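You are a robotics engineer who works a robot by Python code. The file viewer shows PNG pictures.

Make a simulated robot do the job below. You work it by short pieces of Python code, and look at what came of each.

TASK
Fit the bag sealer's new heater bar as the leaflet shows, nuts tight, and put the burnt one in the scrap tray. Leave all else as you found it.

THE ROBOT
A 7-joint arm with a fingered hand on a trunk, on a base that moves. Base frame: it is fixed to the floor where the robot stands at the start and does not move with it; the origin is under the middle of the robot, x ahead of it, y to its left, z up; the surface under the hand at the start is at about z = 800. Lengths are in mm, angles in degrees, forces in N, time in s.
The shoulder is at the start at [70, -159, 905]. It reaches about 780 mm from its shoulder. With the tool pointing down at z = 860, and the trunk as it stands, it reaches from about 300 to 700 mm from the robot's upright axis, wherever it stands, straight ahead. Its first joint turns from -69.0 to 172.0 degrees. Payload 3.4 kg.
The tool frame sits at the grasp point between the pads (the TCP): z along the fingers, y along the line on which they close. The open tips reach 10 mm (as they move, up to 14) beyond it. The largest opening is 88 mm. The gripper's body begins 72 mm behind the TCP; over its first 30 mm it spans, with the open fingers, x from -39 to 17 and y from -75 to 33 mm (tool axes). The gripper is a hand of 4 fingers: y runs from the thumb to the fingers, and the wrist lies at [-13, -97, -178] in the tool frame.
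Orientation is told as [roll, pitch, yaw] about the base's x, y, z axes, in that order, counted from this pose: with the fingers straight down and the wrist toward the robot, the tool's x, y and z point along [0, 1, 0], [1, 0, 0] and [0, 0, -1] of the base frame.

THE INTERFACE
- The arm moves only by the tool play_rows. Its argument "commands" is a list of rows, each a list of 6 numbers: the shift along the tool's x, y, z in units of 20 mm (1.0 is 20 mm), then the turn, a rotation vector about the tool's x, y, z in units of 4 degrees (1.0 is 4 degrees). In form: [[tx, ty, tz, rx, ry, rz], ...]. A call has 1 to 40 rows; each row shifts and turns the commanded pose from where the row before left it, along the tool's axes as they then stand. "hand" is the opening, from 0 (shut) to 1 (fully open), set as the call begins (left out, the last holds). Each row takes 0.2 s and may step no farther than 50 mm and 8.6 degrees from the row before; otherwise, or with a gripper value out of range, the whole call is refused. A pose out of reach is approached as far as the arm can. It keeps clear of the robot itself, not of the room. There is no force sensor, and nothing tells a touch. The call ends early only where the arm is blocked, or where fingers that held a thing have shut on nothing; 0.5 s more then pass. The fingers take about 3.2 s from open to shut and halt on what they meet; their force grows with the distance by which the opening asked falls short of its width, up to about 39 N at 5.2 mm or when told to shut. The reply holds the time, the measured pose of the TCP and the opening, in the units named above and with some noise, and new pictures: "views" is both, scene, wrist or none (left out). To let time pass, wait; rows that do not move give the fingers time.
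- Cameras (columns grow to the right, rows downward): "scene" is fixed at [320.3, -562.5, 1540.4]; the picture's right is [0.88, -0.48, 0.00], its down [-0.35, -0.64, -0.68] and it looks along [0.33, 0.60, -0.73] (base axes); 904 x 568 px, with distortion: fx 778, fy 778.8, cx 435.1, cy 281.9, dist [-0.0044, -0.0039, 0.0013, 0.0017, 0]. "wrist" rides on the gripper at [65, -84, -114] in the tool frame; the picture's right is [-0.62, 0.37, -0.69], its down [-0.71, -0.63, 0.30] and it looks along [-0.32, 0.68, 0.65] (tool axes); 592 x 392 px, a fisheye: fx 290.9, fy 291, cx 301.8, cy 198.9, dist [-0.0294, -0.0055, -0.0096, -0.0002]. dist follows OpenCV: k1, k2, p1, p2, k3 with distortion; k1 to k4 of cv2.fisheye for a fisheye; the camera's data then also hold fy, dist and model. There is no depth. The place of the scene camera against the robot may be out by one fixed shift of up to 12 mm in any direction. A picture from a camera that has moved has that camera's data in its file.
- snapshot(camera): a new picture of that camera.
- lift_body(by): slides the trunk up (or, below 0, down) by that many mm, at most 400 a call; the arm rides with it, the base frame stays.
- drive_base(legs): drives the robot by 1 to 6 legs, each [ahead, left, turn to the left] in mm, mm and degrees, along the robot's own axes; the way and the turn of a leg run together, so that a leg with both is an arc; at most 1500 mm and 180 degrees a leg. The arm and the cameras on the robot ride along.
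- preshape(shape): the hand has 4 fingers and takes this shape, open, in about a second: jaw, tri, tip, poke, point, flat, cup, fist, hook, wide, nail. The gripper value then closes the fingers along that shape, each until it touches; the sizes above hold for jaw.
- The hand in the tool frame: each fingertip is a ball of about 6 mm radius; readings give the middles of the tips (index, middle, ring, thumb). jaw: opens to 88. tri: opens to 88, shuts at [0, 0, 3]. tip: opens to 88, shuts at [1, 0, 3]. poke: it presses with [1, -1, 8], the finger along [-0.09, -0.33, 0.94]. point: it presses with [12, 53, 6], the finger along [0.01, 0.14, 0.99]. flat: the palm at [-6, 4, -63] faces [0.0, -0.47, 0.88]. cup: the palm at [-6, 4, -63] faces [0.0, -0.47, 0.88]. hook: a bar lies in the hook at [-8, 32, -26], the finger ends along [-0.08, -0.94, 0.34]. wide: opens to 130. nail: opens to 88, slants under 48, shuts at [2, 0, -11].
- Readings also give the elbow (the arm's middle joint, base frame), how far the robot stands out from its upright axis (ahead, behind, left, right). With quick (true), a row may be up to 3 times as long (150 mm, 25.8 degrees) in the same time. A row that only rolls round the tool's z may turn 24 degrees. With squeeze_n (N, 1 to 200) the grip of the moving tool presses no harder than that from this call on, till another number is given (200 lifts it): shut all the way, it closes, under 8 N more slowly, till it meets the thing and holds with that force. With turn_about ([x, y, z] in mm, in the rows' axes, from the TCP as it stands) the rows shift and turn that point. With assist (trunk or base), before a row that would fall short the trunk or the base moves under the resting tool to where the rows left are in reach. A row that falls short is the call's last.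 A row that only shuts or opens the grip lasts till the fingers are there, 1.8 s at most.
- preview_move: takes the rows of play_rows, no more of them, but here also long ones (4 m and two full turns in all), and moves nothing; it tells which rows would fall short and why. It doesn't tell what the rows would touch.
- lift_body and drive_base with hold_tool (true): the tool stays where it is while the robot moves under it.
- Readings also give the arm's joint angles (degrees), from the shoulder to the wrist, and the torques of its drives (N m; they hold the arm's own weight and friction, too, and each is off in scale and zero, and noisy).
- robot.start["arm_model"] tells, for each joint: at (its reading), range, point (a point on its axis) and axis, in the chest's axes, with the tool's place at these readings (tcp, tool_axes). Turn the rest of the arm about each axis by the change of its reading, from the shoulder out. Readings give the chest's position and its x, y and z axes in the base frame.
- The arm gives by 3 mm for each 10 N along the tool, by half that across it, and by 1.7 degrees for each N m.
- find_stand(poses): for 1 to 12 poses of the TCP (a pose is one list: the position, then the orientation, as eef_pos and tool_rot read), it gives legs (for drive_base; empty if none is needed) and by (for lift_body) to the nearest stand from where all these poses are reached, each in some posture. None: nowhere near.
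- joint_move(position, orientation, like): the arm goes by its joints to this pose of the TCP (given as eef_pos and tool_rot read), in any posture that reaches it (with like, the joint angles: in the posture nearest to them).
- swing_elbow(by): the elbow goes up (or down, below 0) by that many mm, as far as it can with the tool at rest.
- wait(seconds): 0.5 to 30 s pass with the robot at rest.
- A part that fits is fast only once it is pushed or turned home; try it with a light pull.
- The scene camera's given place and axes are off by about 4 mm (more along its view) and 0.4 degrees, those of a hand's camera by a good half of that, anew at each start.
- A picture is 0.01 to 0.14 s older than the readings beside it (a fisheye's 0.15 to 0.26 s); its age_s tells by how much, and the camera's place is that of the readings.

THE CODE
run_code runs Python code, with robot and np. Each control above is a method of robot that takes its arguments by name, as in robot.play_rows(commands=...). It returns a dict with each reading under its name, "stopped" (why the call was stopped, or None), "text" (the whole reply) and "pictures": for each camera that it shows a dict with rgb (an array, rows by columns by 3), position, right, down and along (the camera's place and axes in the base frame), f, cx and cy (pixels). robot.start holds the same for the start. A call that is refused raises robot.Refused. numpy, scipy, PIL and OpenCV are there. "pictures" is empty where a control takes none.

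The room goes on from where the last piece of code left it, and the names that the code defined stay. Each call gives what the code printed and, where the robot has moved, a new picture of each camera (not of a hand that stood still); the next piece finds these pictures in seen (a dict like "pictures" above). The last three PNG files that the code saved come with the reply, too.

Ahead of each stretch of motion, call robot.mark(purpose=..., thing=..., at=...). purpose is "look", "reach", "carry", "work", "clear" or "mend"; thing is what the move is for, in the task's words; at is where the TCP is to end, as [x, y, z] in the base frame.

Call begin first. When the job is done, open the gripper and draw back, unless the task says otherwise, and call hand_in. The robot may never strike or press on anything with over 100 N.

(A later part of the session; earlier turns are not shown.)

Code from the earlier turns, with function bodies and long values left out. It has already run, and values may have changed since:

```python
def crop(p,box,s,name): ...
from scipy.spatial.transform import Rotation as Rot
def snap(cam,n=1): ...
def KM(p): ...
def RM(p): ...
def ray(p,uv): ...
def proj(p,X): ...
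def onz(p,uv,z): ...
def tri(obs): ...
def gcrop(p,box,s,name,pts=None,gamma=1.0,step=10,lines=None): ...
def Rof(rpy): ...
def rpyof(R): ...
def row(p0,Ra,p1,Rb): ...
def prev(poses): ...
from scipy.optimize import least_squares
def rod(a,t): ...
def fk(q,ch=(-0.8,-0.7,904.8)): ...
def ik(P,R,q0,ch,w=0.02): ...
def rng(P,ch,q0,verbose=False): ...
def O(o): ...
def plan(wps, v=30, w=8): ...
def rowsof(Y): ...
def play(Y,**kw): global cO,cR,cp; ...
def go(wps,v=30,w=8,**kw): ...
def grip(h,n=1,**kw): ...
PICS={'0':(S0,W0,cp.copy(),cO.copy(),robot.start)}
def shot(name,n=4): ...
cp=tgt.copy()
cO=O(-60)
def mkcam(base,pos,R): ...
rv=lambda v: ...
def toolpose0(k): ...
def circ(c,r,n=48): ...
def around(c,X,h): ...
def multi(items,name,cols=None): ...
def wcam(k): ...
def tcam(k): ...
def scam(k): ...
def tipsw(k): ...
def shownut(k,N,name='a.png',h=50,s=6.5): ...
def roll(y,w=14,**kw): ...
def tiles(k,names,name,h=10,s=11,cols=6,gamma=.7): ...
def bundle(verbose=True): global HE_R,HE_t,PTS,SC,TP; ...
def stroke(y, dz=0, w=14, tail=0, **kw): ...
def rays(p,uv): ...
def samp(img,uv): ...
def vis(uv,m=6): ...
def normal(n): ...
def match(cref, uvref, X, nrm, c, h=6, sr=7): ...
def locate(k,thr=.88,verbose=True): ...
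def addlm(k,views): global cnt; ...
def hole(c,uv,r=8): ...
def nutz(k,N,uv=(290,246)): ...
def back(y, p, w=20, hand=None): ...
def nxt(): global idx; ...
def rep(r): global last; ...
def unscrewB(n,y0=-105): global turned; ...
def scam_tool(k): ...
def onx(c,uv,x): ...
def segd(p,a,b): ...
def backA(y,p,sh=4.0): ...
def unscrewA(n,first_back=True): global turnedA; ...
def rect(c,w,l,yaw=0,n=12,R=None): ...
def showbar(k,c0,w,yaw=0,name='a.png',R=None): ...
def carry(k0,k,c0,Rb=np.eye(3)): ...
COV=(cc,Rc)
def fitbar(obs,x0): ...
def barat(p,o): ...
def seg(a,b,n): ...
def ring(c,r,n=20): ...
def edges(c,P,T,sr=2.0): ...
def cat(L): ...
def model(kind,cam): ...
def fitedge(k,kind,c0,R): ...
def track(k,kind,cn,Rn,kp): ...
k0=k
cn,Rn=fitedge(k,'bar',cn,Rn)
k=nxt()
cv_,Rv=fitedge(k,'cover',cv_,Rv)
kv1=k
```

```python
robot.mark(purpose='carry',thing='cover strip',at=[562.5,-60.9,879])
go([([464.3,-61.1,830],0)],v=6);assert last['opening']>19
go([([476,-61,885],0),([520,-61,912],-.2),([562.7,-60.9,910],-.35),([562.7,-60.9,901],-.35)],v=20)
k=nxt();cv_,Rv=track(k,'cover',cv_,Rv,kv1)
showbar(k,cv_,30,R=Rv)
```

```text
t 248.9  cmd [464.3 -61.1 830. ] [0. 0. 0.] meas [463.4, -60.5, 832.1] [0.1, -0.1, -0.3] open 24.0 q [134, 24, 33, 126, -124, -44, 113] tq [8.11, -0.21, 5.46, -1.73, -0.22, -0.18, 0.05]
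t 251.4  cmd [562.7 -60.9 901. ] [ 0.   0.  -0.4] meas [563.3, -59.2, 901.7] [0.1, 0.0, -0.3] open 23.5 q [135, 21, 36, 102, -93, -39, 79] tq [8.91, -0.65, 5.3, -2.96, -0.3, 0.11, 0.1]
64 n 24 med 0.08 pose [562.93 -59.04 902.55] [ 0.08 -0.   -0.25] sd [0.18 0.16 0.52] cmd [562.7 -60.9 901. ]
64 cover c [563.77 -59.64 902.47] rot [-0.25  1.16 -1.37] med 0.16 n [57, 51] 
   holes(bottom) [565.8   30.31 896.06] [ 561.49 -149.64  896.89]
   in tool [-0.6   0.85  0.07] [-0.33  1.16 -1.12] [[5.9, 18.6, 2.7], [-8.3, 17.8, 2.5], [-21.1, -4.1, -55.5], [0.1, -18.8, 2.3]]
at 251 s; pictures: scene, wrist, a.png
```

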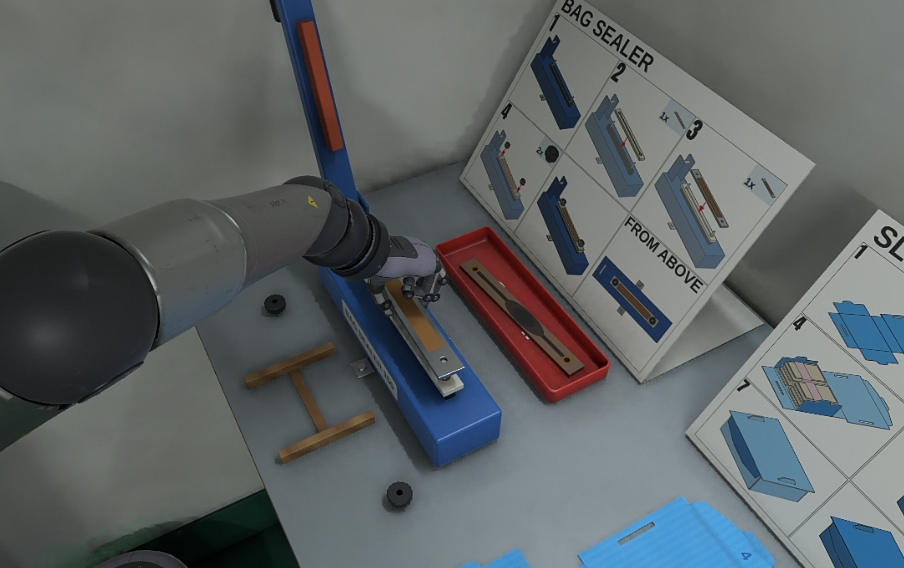

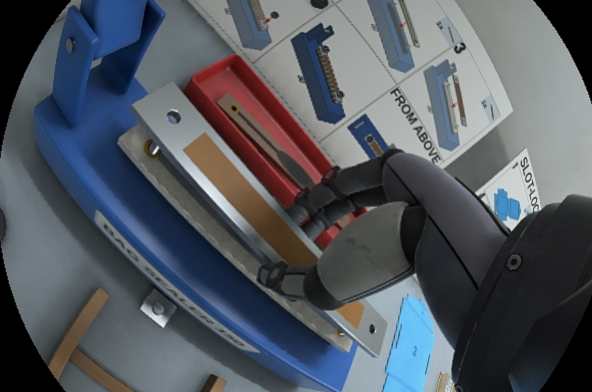

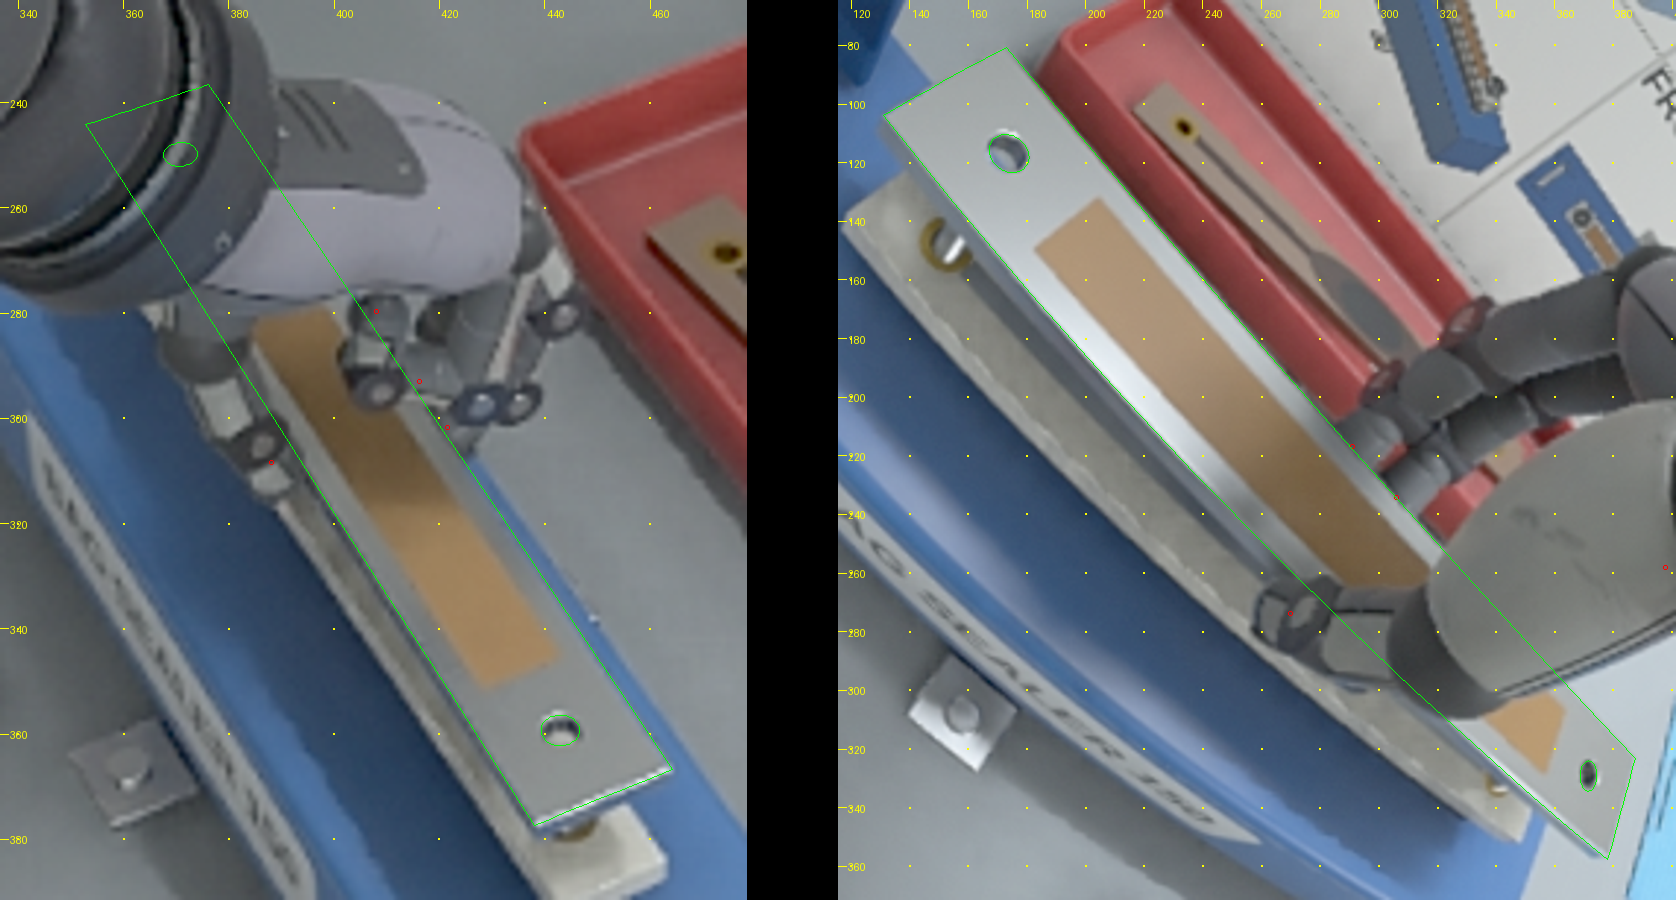

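```python
go([([562.4,-61.0,898.9],0.75)],v=1.2,w=.6)
k0=k;k=nxt();cv_,Rv=track(k,'cover',cv_,Rv,k0)
```

```text
t 252.1  cmd [562.4 -61.  898.9] [0.  0.  0.8] meas [561.9, -60.5, 900.0] [0.1, 0.0, 0.4] open 23.5 q [134, 21, 36, 102, -94, -38, 79] tq [8.69, 0.08, 5.78, -3.18, -0.2, 0.14, -0.03]
65 n 24 med 0.07 pose [562.13 -59.59 899.48] [ 0.11 -0.05  0.22] sd [0.18 0.15 0.52] cmd [562.4 -61.  898.9]
65 cover c [563.18 -59.96 899.31] rot [-0.39  0.66 -0.86] med 0.1 n [58, 52] 
   holes(bottom) [564.45  29.99 892.68] [ 561.77 -149.99  893.93]
   in tool [-0.38  1.04  0.17] [-0.5   0.71 -1.08] [[5.9, 18.6, 2.7], [-8.3, 17.8, 2.5], [-21.1, -4.1, -55.5], [0.1, -18.8, 2.3]]
at 252 s; pictures: scene, wrist
```

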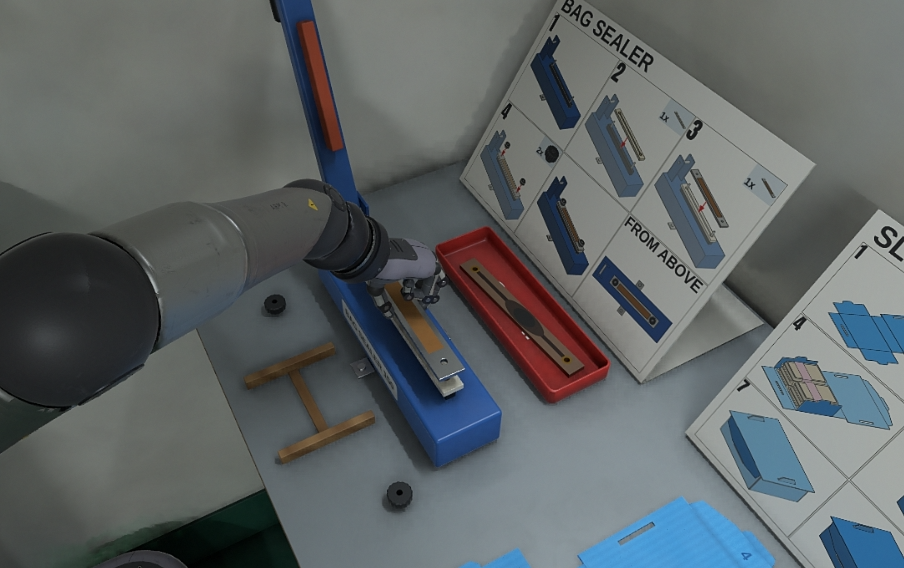

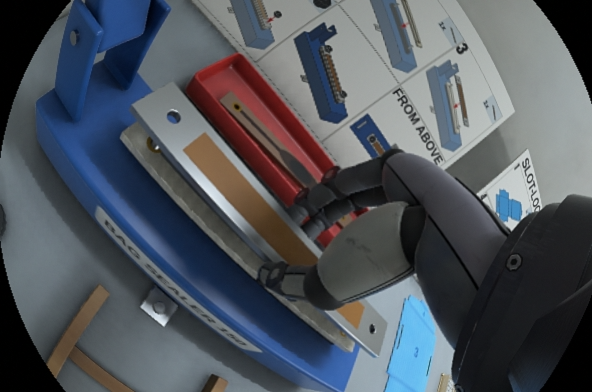

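```python
p=cp+[0,-.4,0];y=cO[2]+.35
play(np.array([np.r_[p+[0,0,dz],0,0,y] for dz in (-.4,-1.2,-2.2,-3.2,-4.2)]))
k0=k;k=nxt();cv_,Rv=track(k,'cover',cv_,Rv,k0)
```

```text
t 253.4  cmd [562.4 -61.4 894.7] [0.  0.  1.1] meas [563.0, -61.1, 897.3] [0.2, 0.0, 1.0] open 23.5 q [134, 21, 36, 102, -94, -37, 79] tq [8.68, -1.06, 4.96, -2.46, -0.25, 0.09, 0.07]
66 n 24 med 0.08 pose [562.44 -60.8  895.99] [0.2  0.07 0.95] sd [0.22 0.22 0.48] cmd [562.4 -61.4 894.7]
66 cover c [563.09 -61.34 895.94] rot [-0.29  0.8   2.76] med 0.16 n [58, 51] 
   holes(bottom) [558.67  28.52 889.51] [ 567.35 -151.27  890.36]
   in tool [-0.55  0.64  0.06] [-0.49  0.74  1.81] [[8.3, 17.3, 3.1], [-8.3, 17.8, 2.5], [-21.1, -4.1, -55.5], [-1.7, -19.2, 1.6]]
at 253 s; pictures: scene, wrist
```

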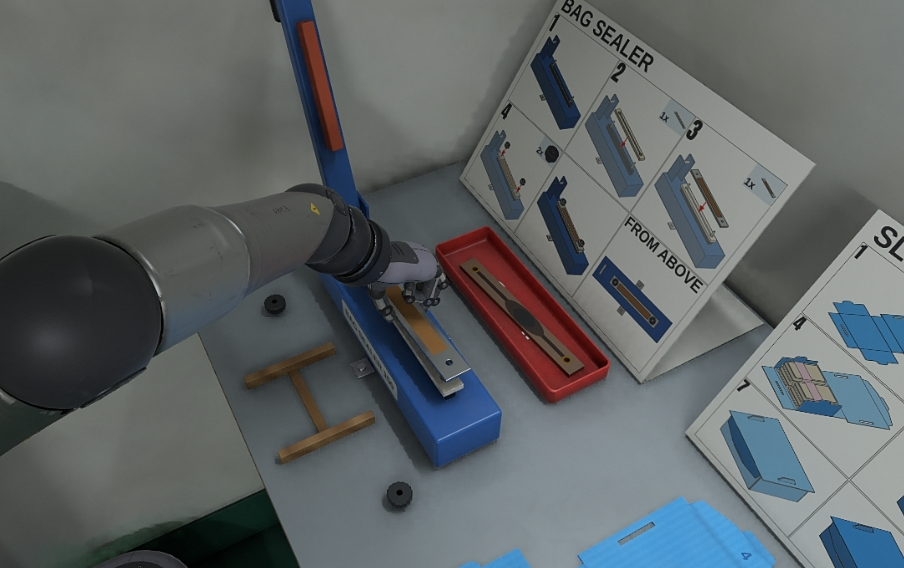

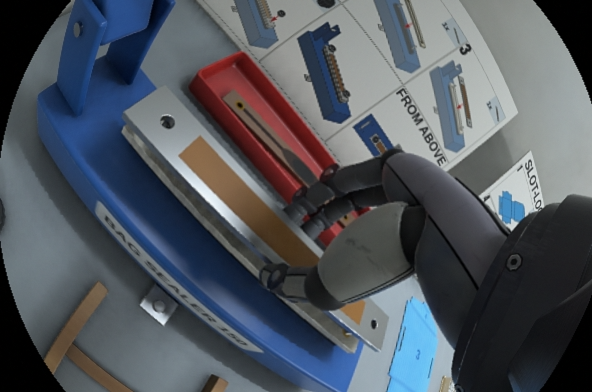

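```python
p=cp+[0,.3,0];y=cO[2]
play(np.array([np.r_[p+[0,0,dz],0,0,y+dy] for dz,dy in ((1.2,-.5),(1.7,-1.3),(1.8,-2.1),(1.8,-2.7))]))
k0=k;k=nxt();cv_,Rv=track(k,'cover',cv_,Rv,k0)
```

```text
t 254.4  cmd [562.4 -61.1 896.5] [ 0.   0.  -1.6] meas [562.9, -60.3, 898.7] [0.3, 0.2, -1.6] open 23.8 q [134, 20, 36, 102, -94, -39, 81] tq [9.48, -0.92, 5.44, -3.24, -0.18, 0.02, 0.07]
67 n 25 med 0.07 pose [562.38 -60.8  897.04] [ 0.23  0.08 -1.02] sd [0.2  0.19 0.54] cmd [562.4 -61.1 896.5]
67 cover c [562.51 -61.22 896.82] rot [ 0.35  0.77 -0.16] med 0.26 n [52, 52] 
   holes(bottom) [562.69  28.82 891.37] [ 562.17 -151.18  890.28]
   in tool [-0.42  0.14  0.22] [0.11 0.69 0.86] [[7.6, 18.0, 2.8], [-7.8, 17.2, 2.5], [-21.1, -4.1, -55.5], [0.7, -19.3, 1.6]]
at 254 s; pictures: scene, wrist
```

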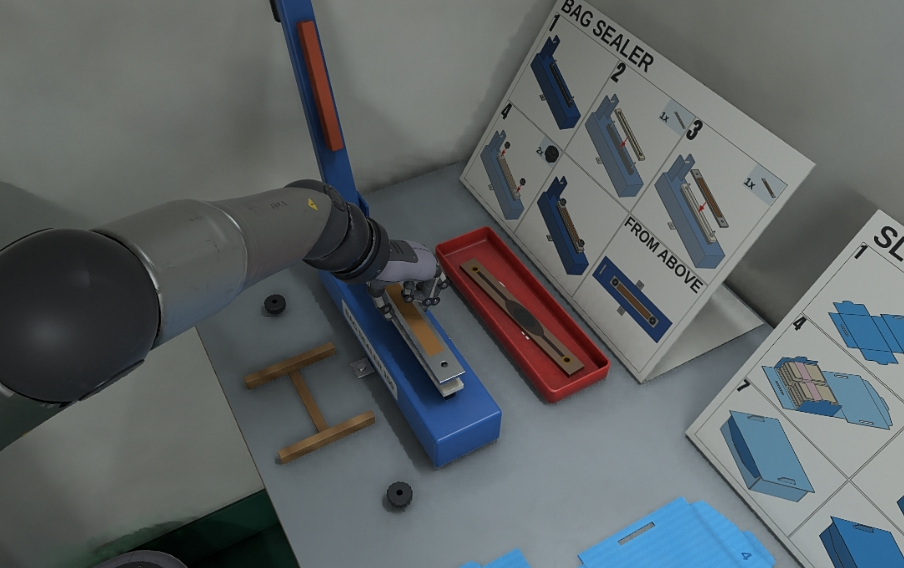

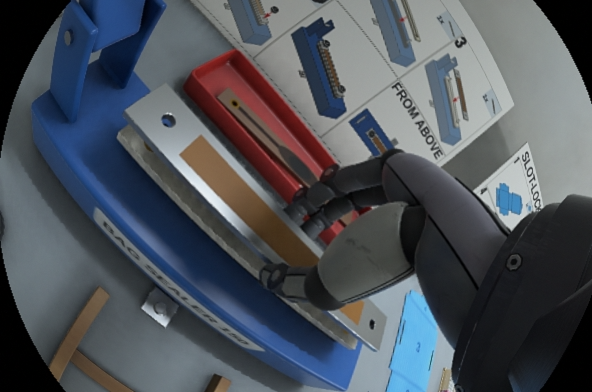

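```python
play(np.array([np.r_[cp+[.3,.2,-3.6],0,0,cO[2]+.3]]))
k0=k;k=nxt();cv_,Rv=track(k,'cover',cv_,Rv,k0)
```

```text
t 254.9  cmd [562.7 -60.9 892.9] [ 0.   0.  -1.3] meas [564.5, -60.9, 896.8] [0.3, 0.2, -1.7] open 23.9 q [134, 20, 35, 102, -94, -38, 81] tq [8.12, -1.26, 5.15, -2.57, -0.22, 0.15, 0.07]
68 n 24 med 0.07 pose [562.49 -60.98 896.61] [ 0.26  0.04 -1.72] sd [0.22 0.21 0.52] cmd [562.7 -60.9 892.9]
68 cover c [563.01 -60.97 896.61] rot [-0.    0.22 -2.31] med 0.12 n [59, 51] 
   holes(bottom) [566.61  28.95 890.6 ] [ 559.36 -150.9   890.61]
   in tool [0.02 0.52 0.  ] [-0.26  0.18 -0.59] [[7.6, 18.0, 2.8], [-7.8, 17.2, 2.5], [-21.1, -4.1, -55.5], [1.2, -18.7, 2.9]]
at 255 s; pictures: scene, wrist
```

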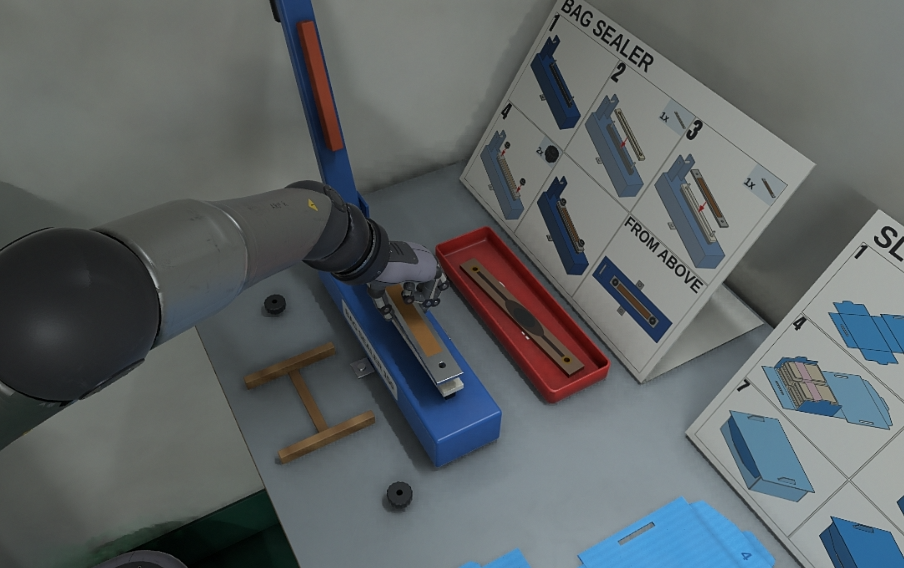

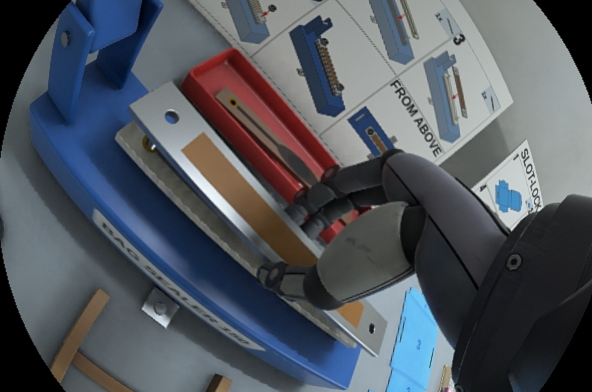

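```python
play(np.array([np.r_[562.6,-60.9,895.2,0,0,y] for y in np.linspace(-.8,1.7,8)]))
k0=k;k=nxt();cv_,Rv=track(k,'cover',cv_,Rv,k0)
```

```text
t 256.7  cmd [562.6 -60.9 895.2] [0.  0.  1.7] meas [564.7, -60.5, 896.9] [0.2, 0.1, 1.3] open 23.9 q [134, 21, 35, 102, -94, -37, 78] tq [8.84, 0.01, 6.03, -3.16, -0.18, 0.15, 0.04]
69 n 22 med 0.07 pose [562.78 -60.17 895.09] [ 0.26 -0.04  1.05] sd [0.22 0.21 0.58] cmd [562.6 -60.9 895.2]
69 cover c [563.36 -59.79 895.11] rot [-0.38 -0.31 -0.21] med 0.13 n [59, 52] 
   holes(bottom) [563.72  30.16 888.51] [ 563.06 -149.83  889.71]
   in tool [ 0.36  0.58 -0.02] [-0.64 -0.27 -1.26] [[7.6, 18.0, 2.8], [-7.8, 17.2, 2.5], [-21.1, -4.1, -55.5], [1.2, -18.7, 2.9]]
at 257 s; pictures: scene, wrist
```

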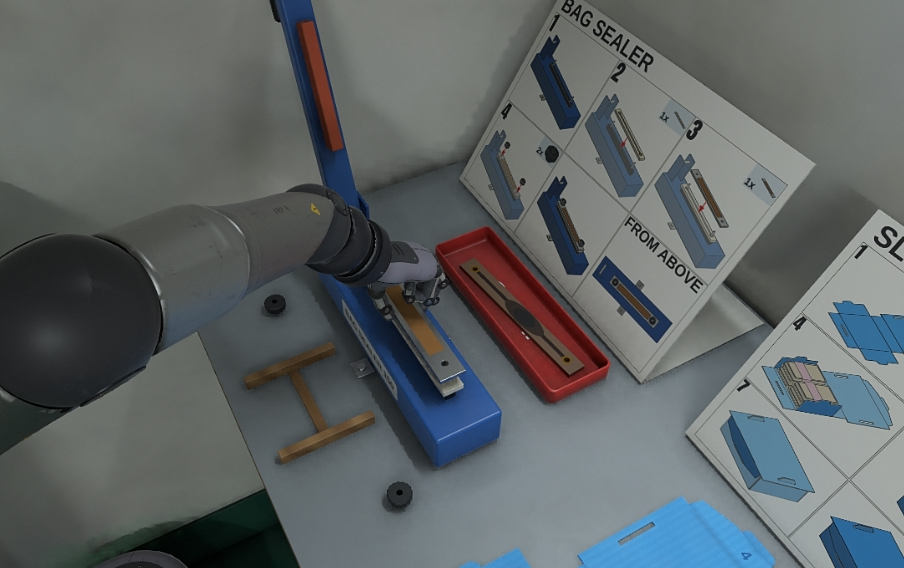

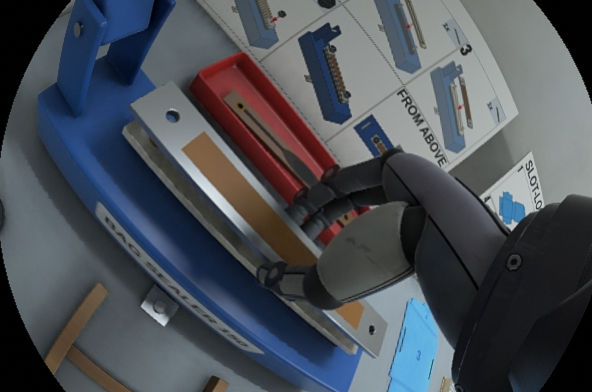

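```python
play(np.array([np.r_[562.4,-61.4,z,0,0,y] for z,y in ((893.8,1.4),(892,1.1),(890.5,.9))]))
k0=k;k=nxt();cv_,Rv=track(k,'cover',cv_,Rv,k0)
if cv_[2]<892.5 and abs(Rot.from_matrix(Rv).as_rotvec(degrees=True)[0])<1.3:
    go([([562.4,-61.3,878.2],0.6)],v=4)
    k0=k;k=nxt();cv_,Rv=track(k,'cover',cv_,Rv,k0)
showbar(k,cv_,30,R=Rv)
```

```text
t 257.7  cmd [562.4 -61.4 890.5] [0.  0.  0.9] meas [563.2, -61.7, 891.2] [-0.1, 0.3, 0.7] open 23.4 q [134, 21, 35, 102, -94, -37, 79] tq [8.77, -1.17, 5.38, -3.0, -0.28, 0.12, 0.09]
70 n 23 med 0.06 pose [562.43 -60.99 891.79] [-0.1   0.16  0.87] sd [0.21 0.2  0.52] cmd [562.4 -61.4 890.5]
70 cover c [563.06 -60.64 891.61] rot [-0.88  0.26  0.16] med 0.15 n [59, 51] 
   holes(bottom) [562.78  29.26 884.24] [ 563.28 -150.72  886.99]
   in tool [0.34 0.63 0.18] [-0.77  0.11 -0.71] [[7.6, 18.0, 2.8], [-7.8, 17.2, 2.5], [-21.1, -4.1, -55.5], [1.2, -18.7, 2.9]]
t 258.9  cmd [562.4 -61.3 878.2] [0.  0.  0.6] meas [561.5, -61.1, 879.8] [-0.1, 0.3, 0.7] open 23.4 q [133, 20, 34, 102, -97, -36, 82] tq [9.01, -1.14, 5.15, -2.38, -0.23, 0.09, 0.1]
71 n 25 med 0.08 pose [562.6  -61.76 879.12] [-0.06  0.2   0.8 ] sd [0.15 0.13 0.49] cmd [562.4 -61.3 878.2]
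71 cover c [562.82 -61.48 879.23] rot [-0.84  0.71  0.14] med 0.15 n [59, 52] 
   holes(bottom) [562.51  28.42 871.92] [ 562.98 -151.56  874.54]
   in tool [ 0.28  0.22 -0.11] [-0.76  0.51 -0.65] [[7.6, 18.0, 2.8], [-7.8, 17.2, 2.5], [-21.1, -4.1, -55.5], [1.2, -18.7, 2.9]]
at 259 s; pictures: scene, wrist, a.png
```

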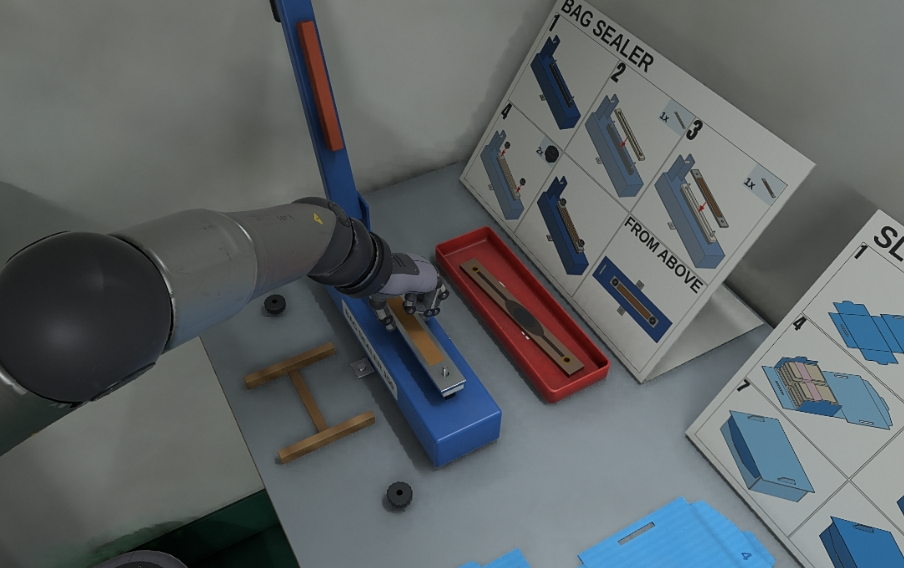

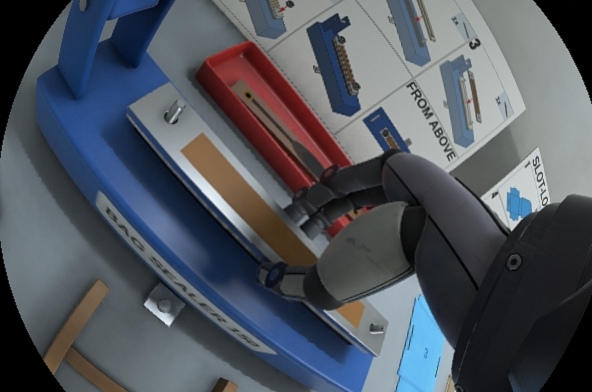

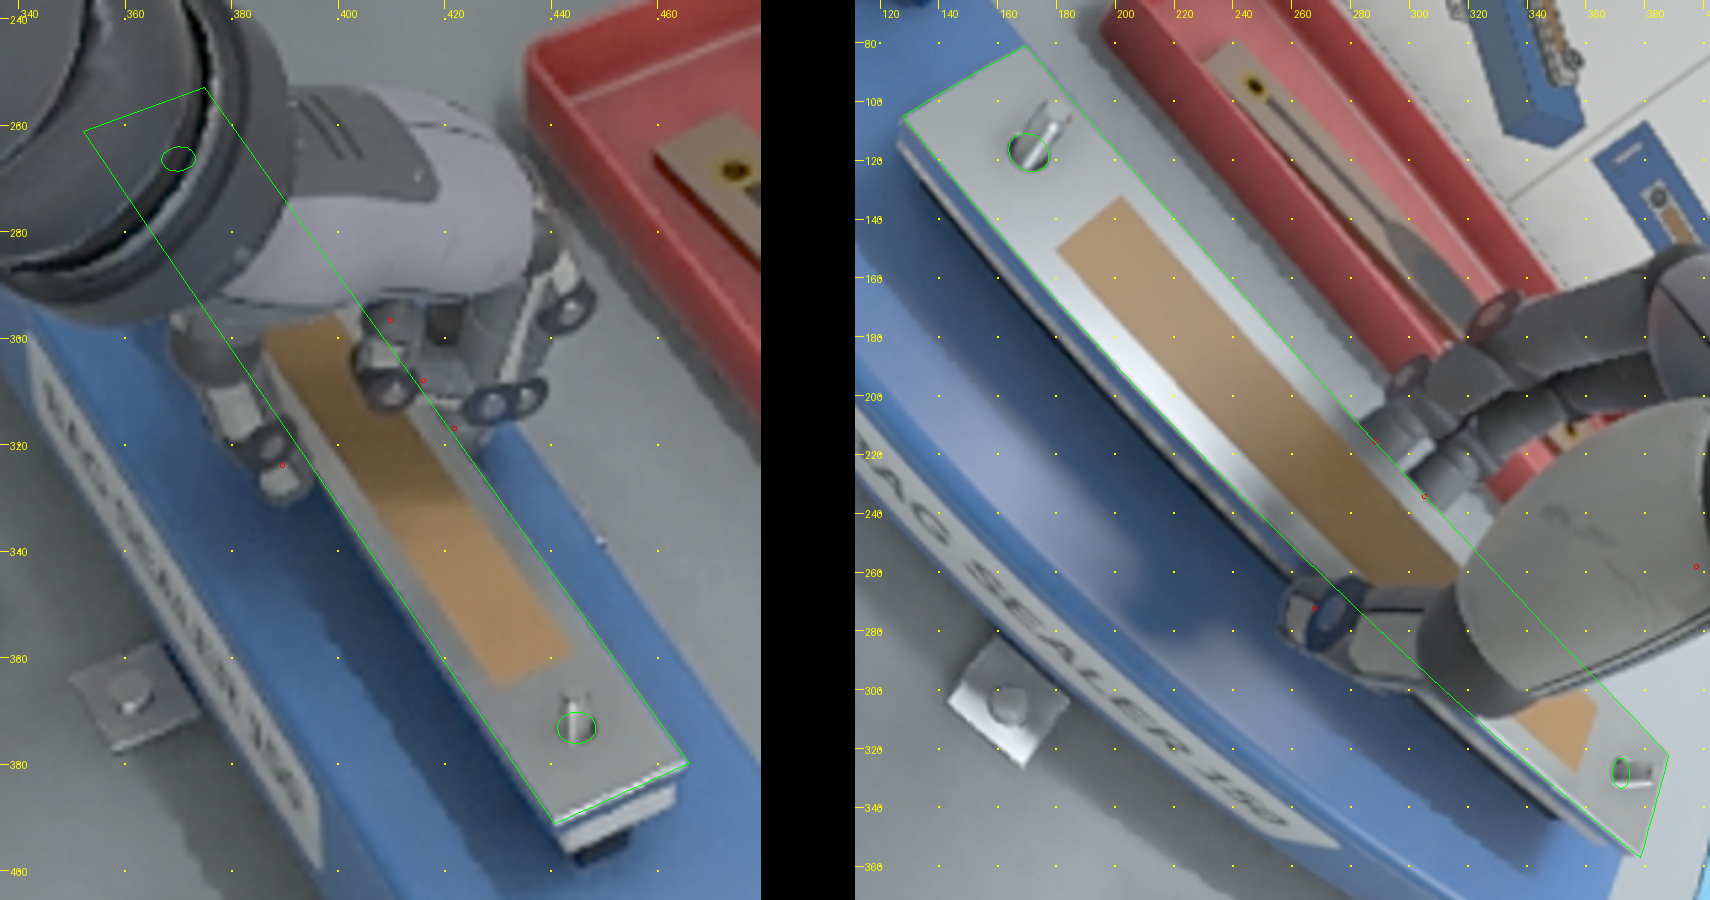

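```python
robot.mark(purpose='clear',thing='cover strip',at=[562.4,-61.3,910])
grip(0.48);k=nxt();cv_,Rv=fitedge(k,'cover',cv_,Rv)
cs=scam('64');
uB=hole(cs,(400,492),4.5);uA=hole(cs,(274,301),4);print(uB,uA)
NBp,e=tri([(cs,uB),(wcam('62'),hole(wcam('62'),(406,346),4)),(wcam('39'),hole(wcam('39'),(399,351),4))]);print(NBp,e,onz(cs,uB,814.5))
NAp,e=tri([(cs,uA),(wcam('62'),hole(wcam('62'),(97,51),6)),(wcam('39'),hole(wcam('39'),(93,64),6))]);print(NAp,e,onz(cs,uA,814.5))
multi([(c,around(c,N,28),6,dict(gamma=.6,lines=[proj(c,circ(N,12.5)),proj(c,circ(N,3))])) for N in (NBp,NAp) for c in (cs,wcam('62'))],'a.png')
```

```text
t 260.5  cmd [562.4 -61.3 878.2] [0.  0.  0.6] meas [563.4, -60.9, 880.2] [-0.1, 0.3, 0.3] open 42.4 q [133, 20, 34, 102, -97, -36, 82] tq [9.2, 0.09, 5.03, -2.66, -0.2, 0.06, 0.03]
72 n 23 med 0.08 pose [562.24 -60.66 877.57] [-0.03  0.31  0.3 ] sd [0.2  0.24 0.62] cmd [562.4 -61.3 878.2]
72 cover c [562.48 -60.95 878.4 ] rot [-0.41  0.36 -0.17] med 0.19 n [58, 52] 
   holes(bottom) [562.7   29.   871.75] [ 562.19 -150.99  873.04]
[399.11 492.09] [274.07 301.03]
[ 474.1 -216.8  814.2] [0.1, 0.6, 0.7] [ 474.19 -216.97  814.5 ]
[455.4  89.1 814. ] [0.1, 0.3, 0.3] [455.36  88.84 814.5 ]
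at 261 s; pictures: scene, wrist, a.png
```

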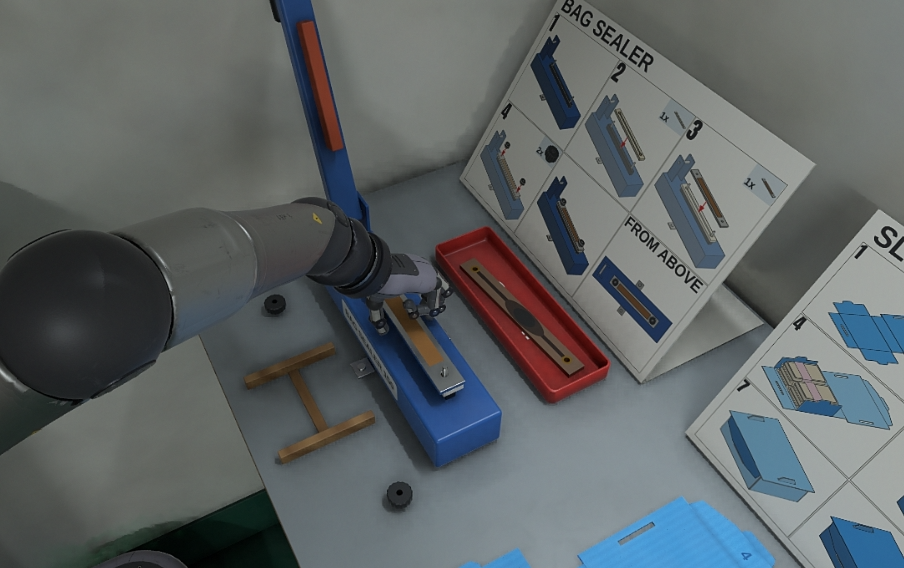

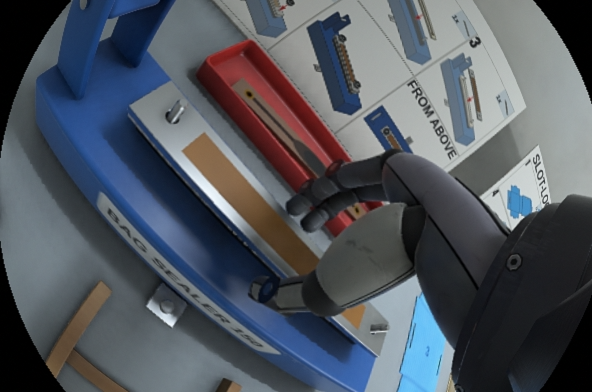

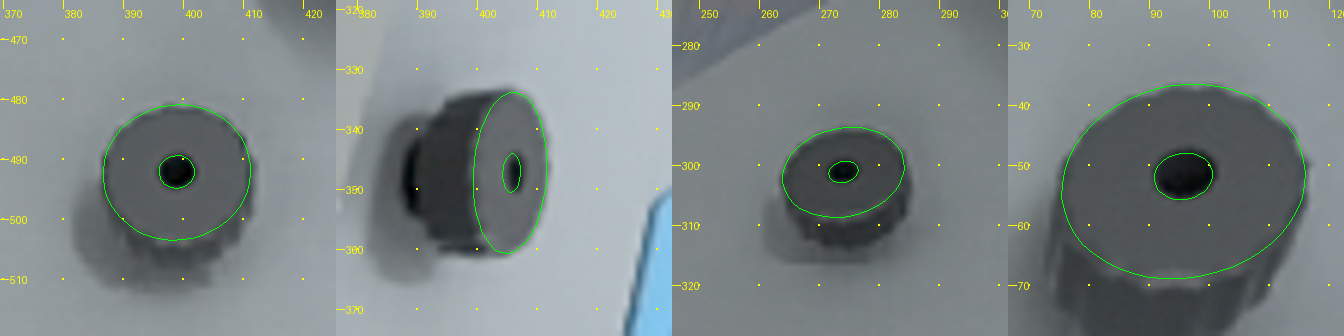

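```python
robot.mark(purpose='reach',thing='front thumb nut',at=[474,-217,814.5])
go([([562.4,-62,910],1),([520,-140,920],35),([475,-214,875],78),([473.8,-217.6,840],80),([473.8,-217.6,814.3],80)],v=28,hand=0.45)
k=nxt()
def nut_tool(k,zt):
    c=tcam(k);uv=hole(c,(290,246));X=onz(c,uv,zt);print(k,'uv',uv,'tool',X);return X
for zt in (0,1,2): nut_tool(k,zt)
shownut(k,NBp)
```

```text
t 264.1  cmd [ 473.8 -217.6  814.3] [ 0.  0. 80.] meas [473.7, -218.5, 816.7] [-0.1, 0.0, 79.9] open 38.4 q [111, 65, 52, 94, -45, -54, -74] tq [7.56, -2.95, 7.81, -0.81, 0.2, 0.13, 0.08]
73 too few 0
73 uv [288.68 243.6 ] tool [0.28 1.74 0.  ]
73 uv [288.68 243.6 ] tool [-0.28  2.52  1.  ]
73 uv [288.68 243.6 ] tool [-0.84  3.3   2.  ]
at 264 s; pictures: scene, wrist, a.png
```

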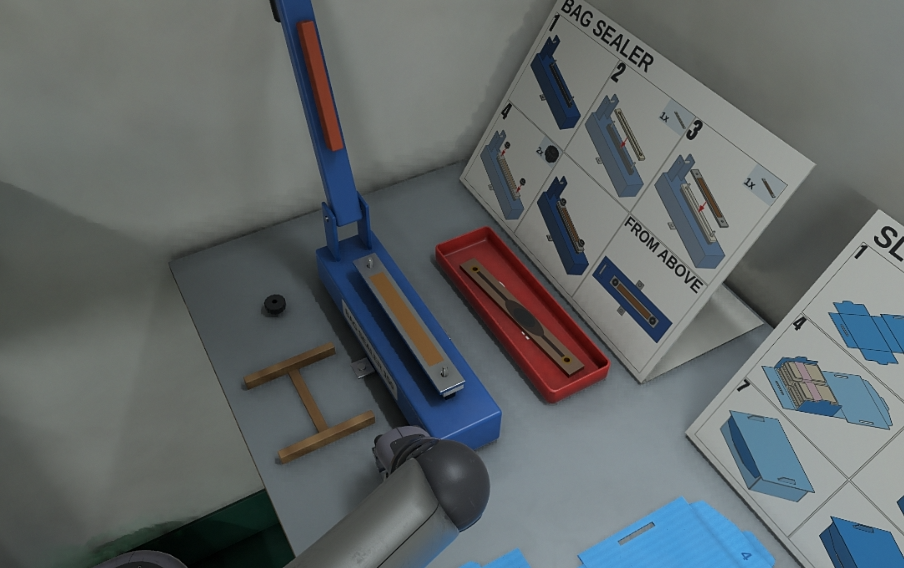

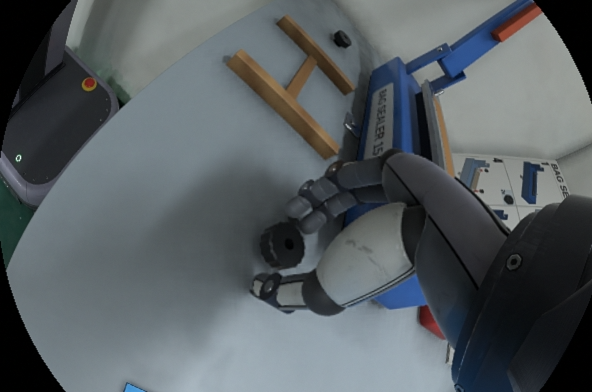

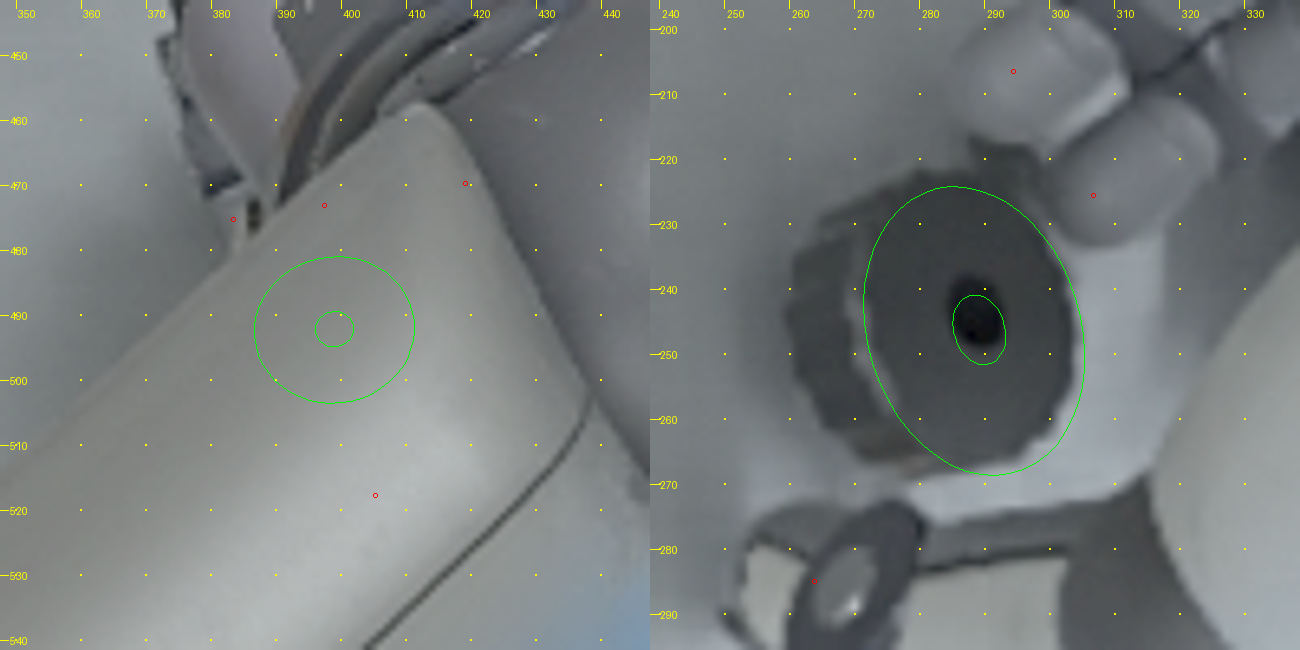

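```python
Sn=snap('scene',8);cs=dict(SC);cs['rgb']=Sn['rgb'];cref=scam('19')
for n in ['tape','tape2','tape3','tape4','cov3','cov4','rack1','rack3','tab2','l5']:
    X=PTS[n];u,sc=match(cref,proj(SC,X),X,normal(n),cs,sr=3);print(n,None if u is None else onz(SC,u,X[2])-X,round(float(sc),2))
play(np.array([np.r_[cp+[0,1.2,-0.4],cO]]*5),hand=0,squeeze_n=15)
k=nxt();nut_tool(k,.7);print(last['fingertips']);assert last['opening']>14
robot.mark(purpose='carry',thing='front thumb nut',at=[562.7,-151,899.5])
go([([474,-216.5,865],82),([500,-195,915],100),([562.7,-150.5,925],128),([562.7,-150.5,912],128)],v=24)
k=nxt();nut_tool(k,.7)
```

```text
tape None 0.0
tape2 None 0.0
tape3 [-0.54  0.21  0.  ] 1.0
tape4 [-0.48  0.11  0.  ] 1.0
cov3 [-0.26  0.12 -0.  ] 0.94
cov4 [-0.19  0.24  0.  ] 0.85
rack1 [-0.   -0.01  0.  ] 1.0
rack3 [-0.02  0.05  0.  ] 1.0
tab2 [ 0.01 -0.    0.  ] 1.0
l5 [ 0. -0.  0.] 1.0
t 265.6  cmd [ 473.8 -216.4  813.9] [ 0.  0. 80.] meas [473.6, -217.4, 815.8] [-0.2, 0.0, 79.9] open 21.6 q [111, 65, 52, 94, -45, -54, -73] tq [7.1, -3.34, 8.22, -0.8, 0.29, 0.08, 0.03]
74 too few 0
74 uv [287.83 246.6 ] tool [-0.54  0.44  0.7 ]
[[7.1, 14.5, 3.1], [-8.0, 14.9, 2.6], [-21.0, -5.5, -49.2], [0.3, -17.4, 3.0]]
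t 268.2  cmd [ 562.7 -150.5  912. ] [  0.   0. 128.] meas [562.4, -150.9, 912.7] [-0.2, -0.1, 127.8] open 18.2 q [101, 21, 62, 32, -32, -105, -116] tq [11.09, -0.72, 4.02, -1.7, 0.19, -0.11, 0.04]
75 n 3 med 0.25 pose [ 562.56 -152.52  913.03] [ -0.15  -0.01 127.47] sd [0.79 0.85 1.04] cmd [ 562.7 -150.5  912. ]
75 uv [288.05 246.33] tool [-0.58  0.67  0.7 ]
at 268 s; pictures: scene, wrist
```

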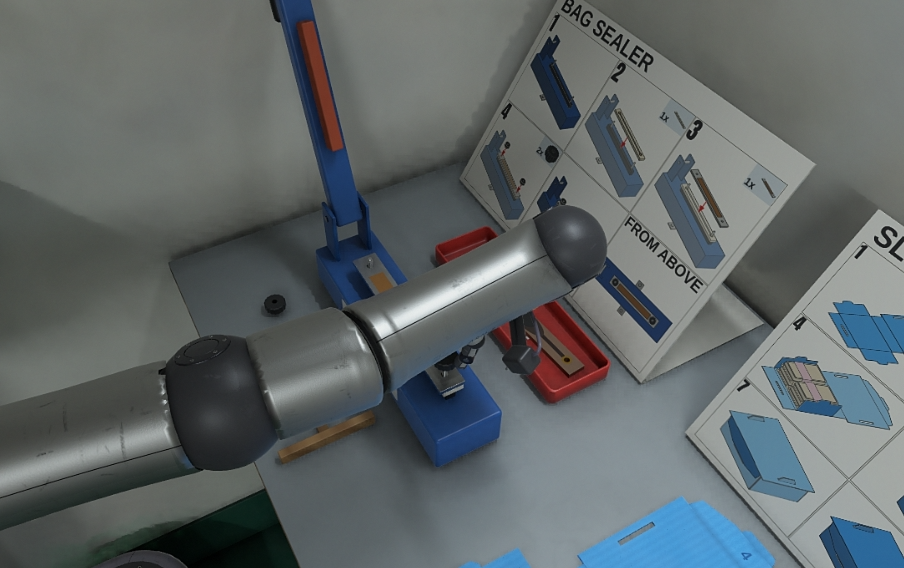

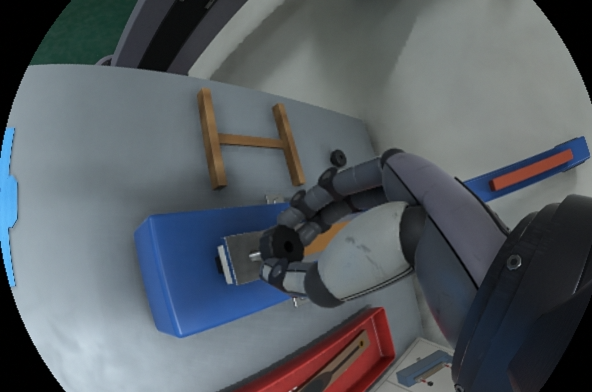

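```python
COFF=np.array([-.4,.15,0])
def mkrefs(k,L):
    c=wcam(k);out=[]
    for uv,z,mv in L:
        if z is None: X=onx(c,uv,563.);nr=np.array([0,-.94,.33])
        else: X=onz(c,uv,z);nr=np.array([0,0,1.])
        out.append((c,np.array(uv,float),X,nr,COFF*mv))
    return out
def locrel(k,refs):
    p0,Ra=toolpose0(k);p,R=p0,Ra
    for it in range(2):
        c=mkcam(PICS[k][1],p+R@HE_t,R@HE_R);Xs=[];U=[]
        for cr,uv,X,nr,off in refs:
            u,sc=match(cr,uv,X,nr,c,h=5,sr=7 if it==0 else 3)
            if sc>.85: Xs.append(X+off);U.append(u)
        Xs=np.array(Xs);U=np.array(U)
        def f(x):
            R=rv(x[3:])@Ra;c=mkcam(PICS[k][1],p0+x[:3]+R@HE_t,R@HE_R)
            return np.r_[(proj(c,Xs)-U).ravel()/.2,x[:3]/1.2,x[3:]/.4]
        s=least_squares(f,np.zeros(6),loss='soft_l1');s=least_squares(f,s.x,loss='cauchy',f_scale=2);p,R=p0+s.x[:3],rv(s.x[3:])@Ra
    e=np.linalg.norm(s.fun[:-6].reshape(-1,2),axis=1)*.2;TP[k]=(p,R)
    print(k,'n',len(U),'med',np.median(e).round(2),'pose',p,rpyof(R),'sd',np.sqrt(np.diag(np.linalg.inv(s.jac.T@s.jac)))[:3],'cmd',PICS[k][2])
gcrop(wcam('17'),(110,60,592,392),3,'a.png',gamma=.7,step=20)
gcrop(wcam('32'),(0,60,592,392),2.6,'b.png',gamma=.7,step=20)
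gcrop(wcam(k),(205,205,320,310),9,'c.png',gamma=.6)
```

```text
at 268 s; pictures: a.png, b.png, c.png
```

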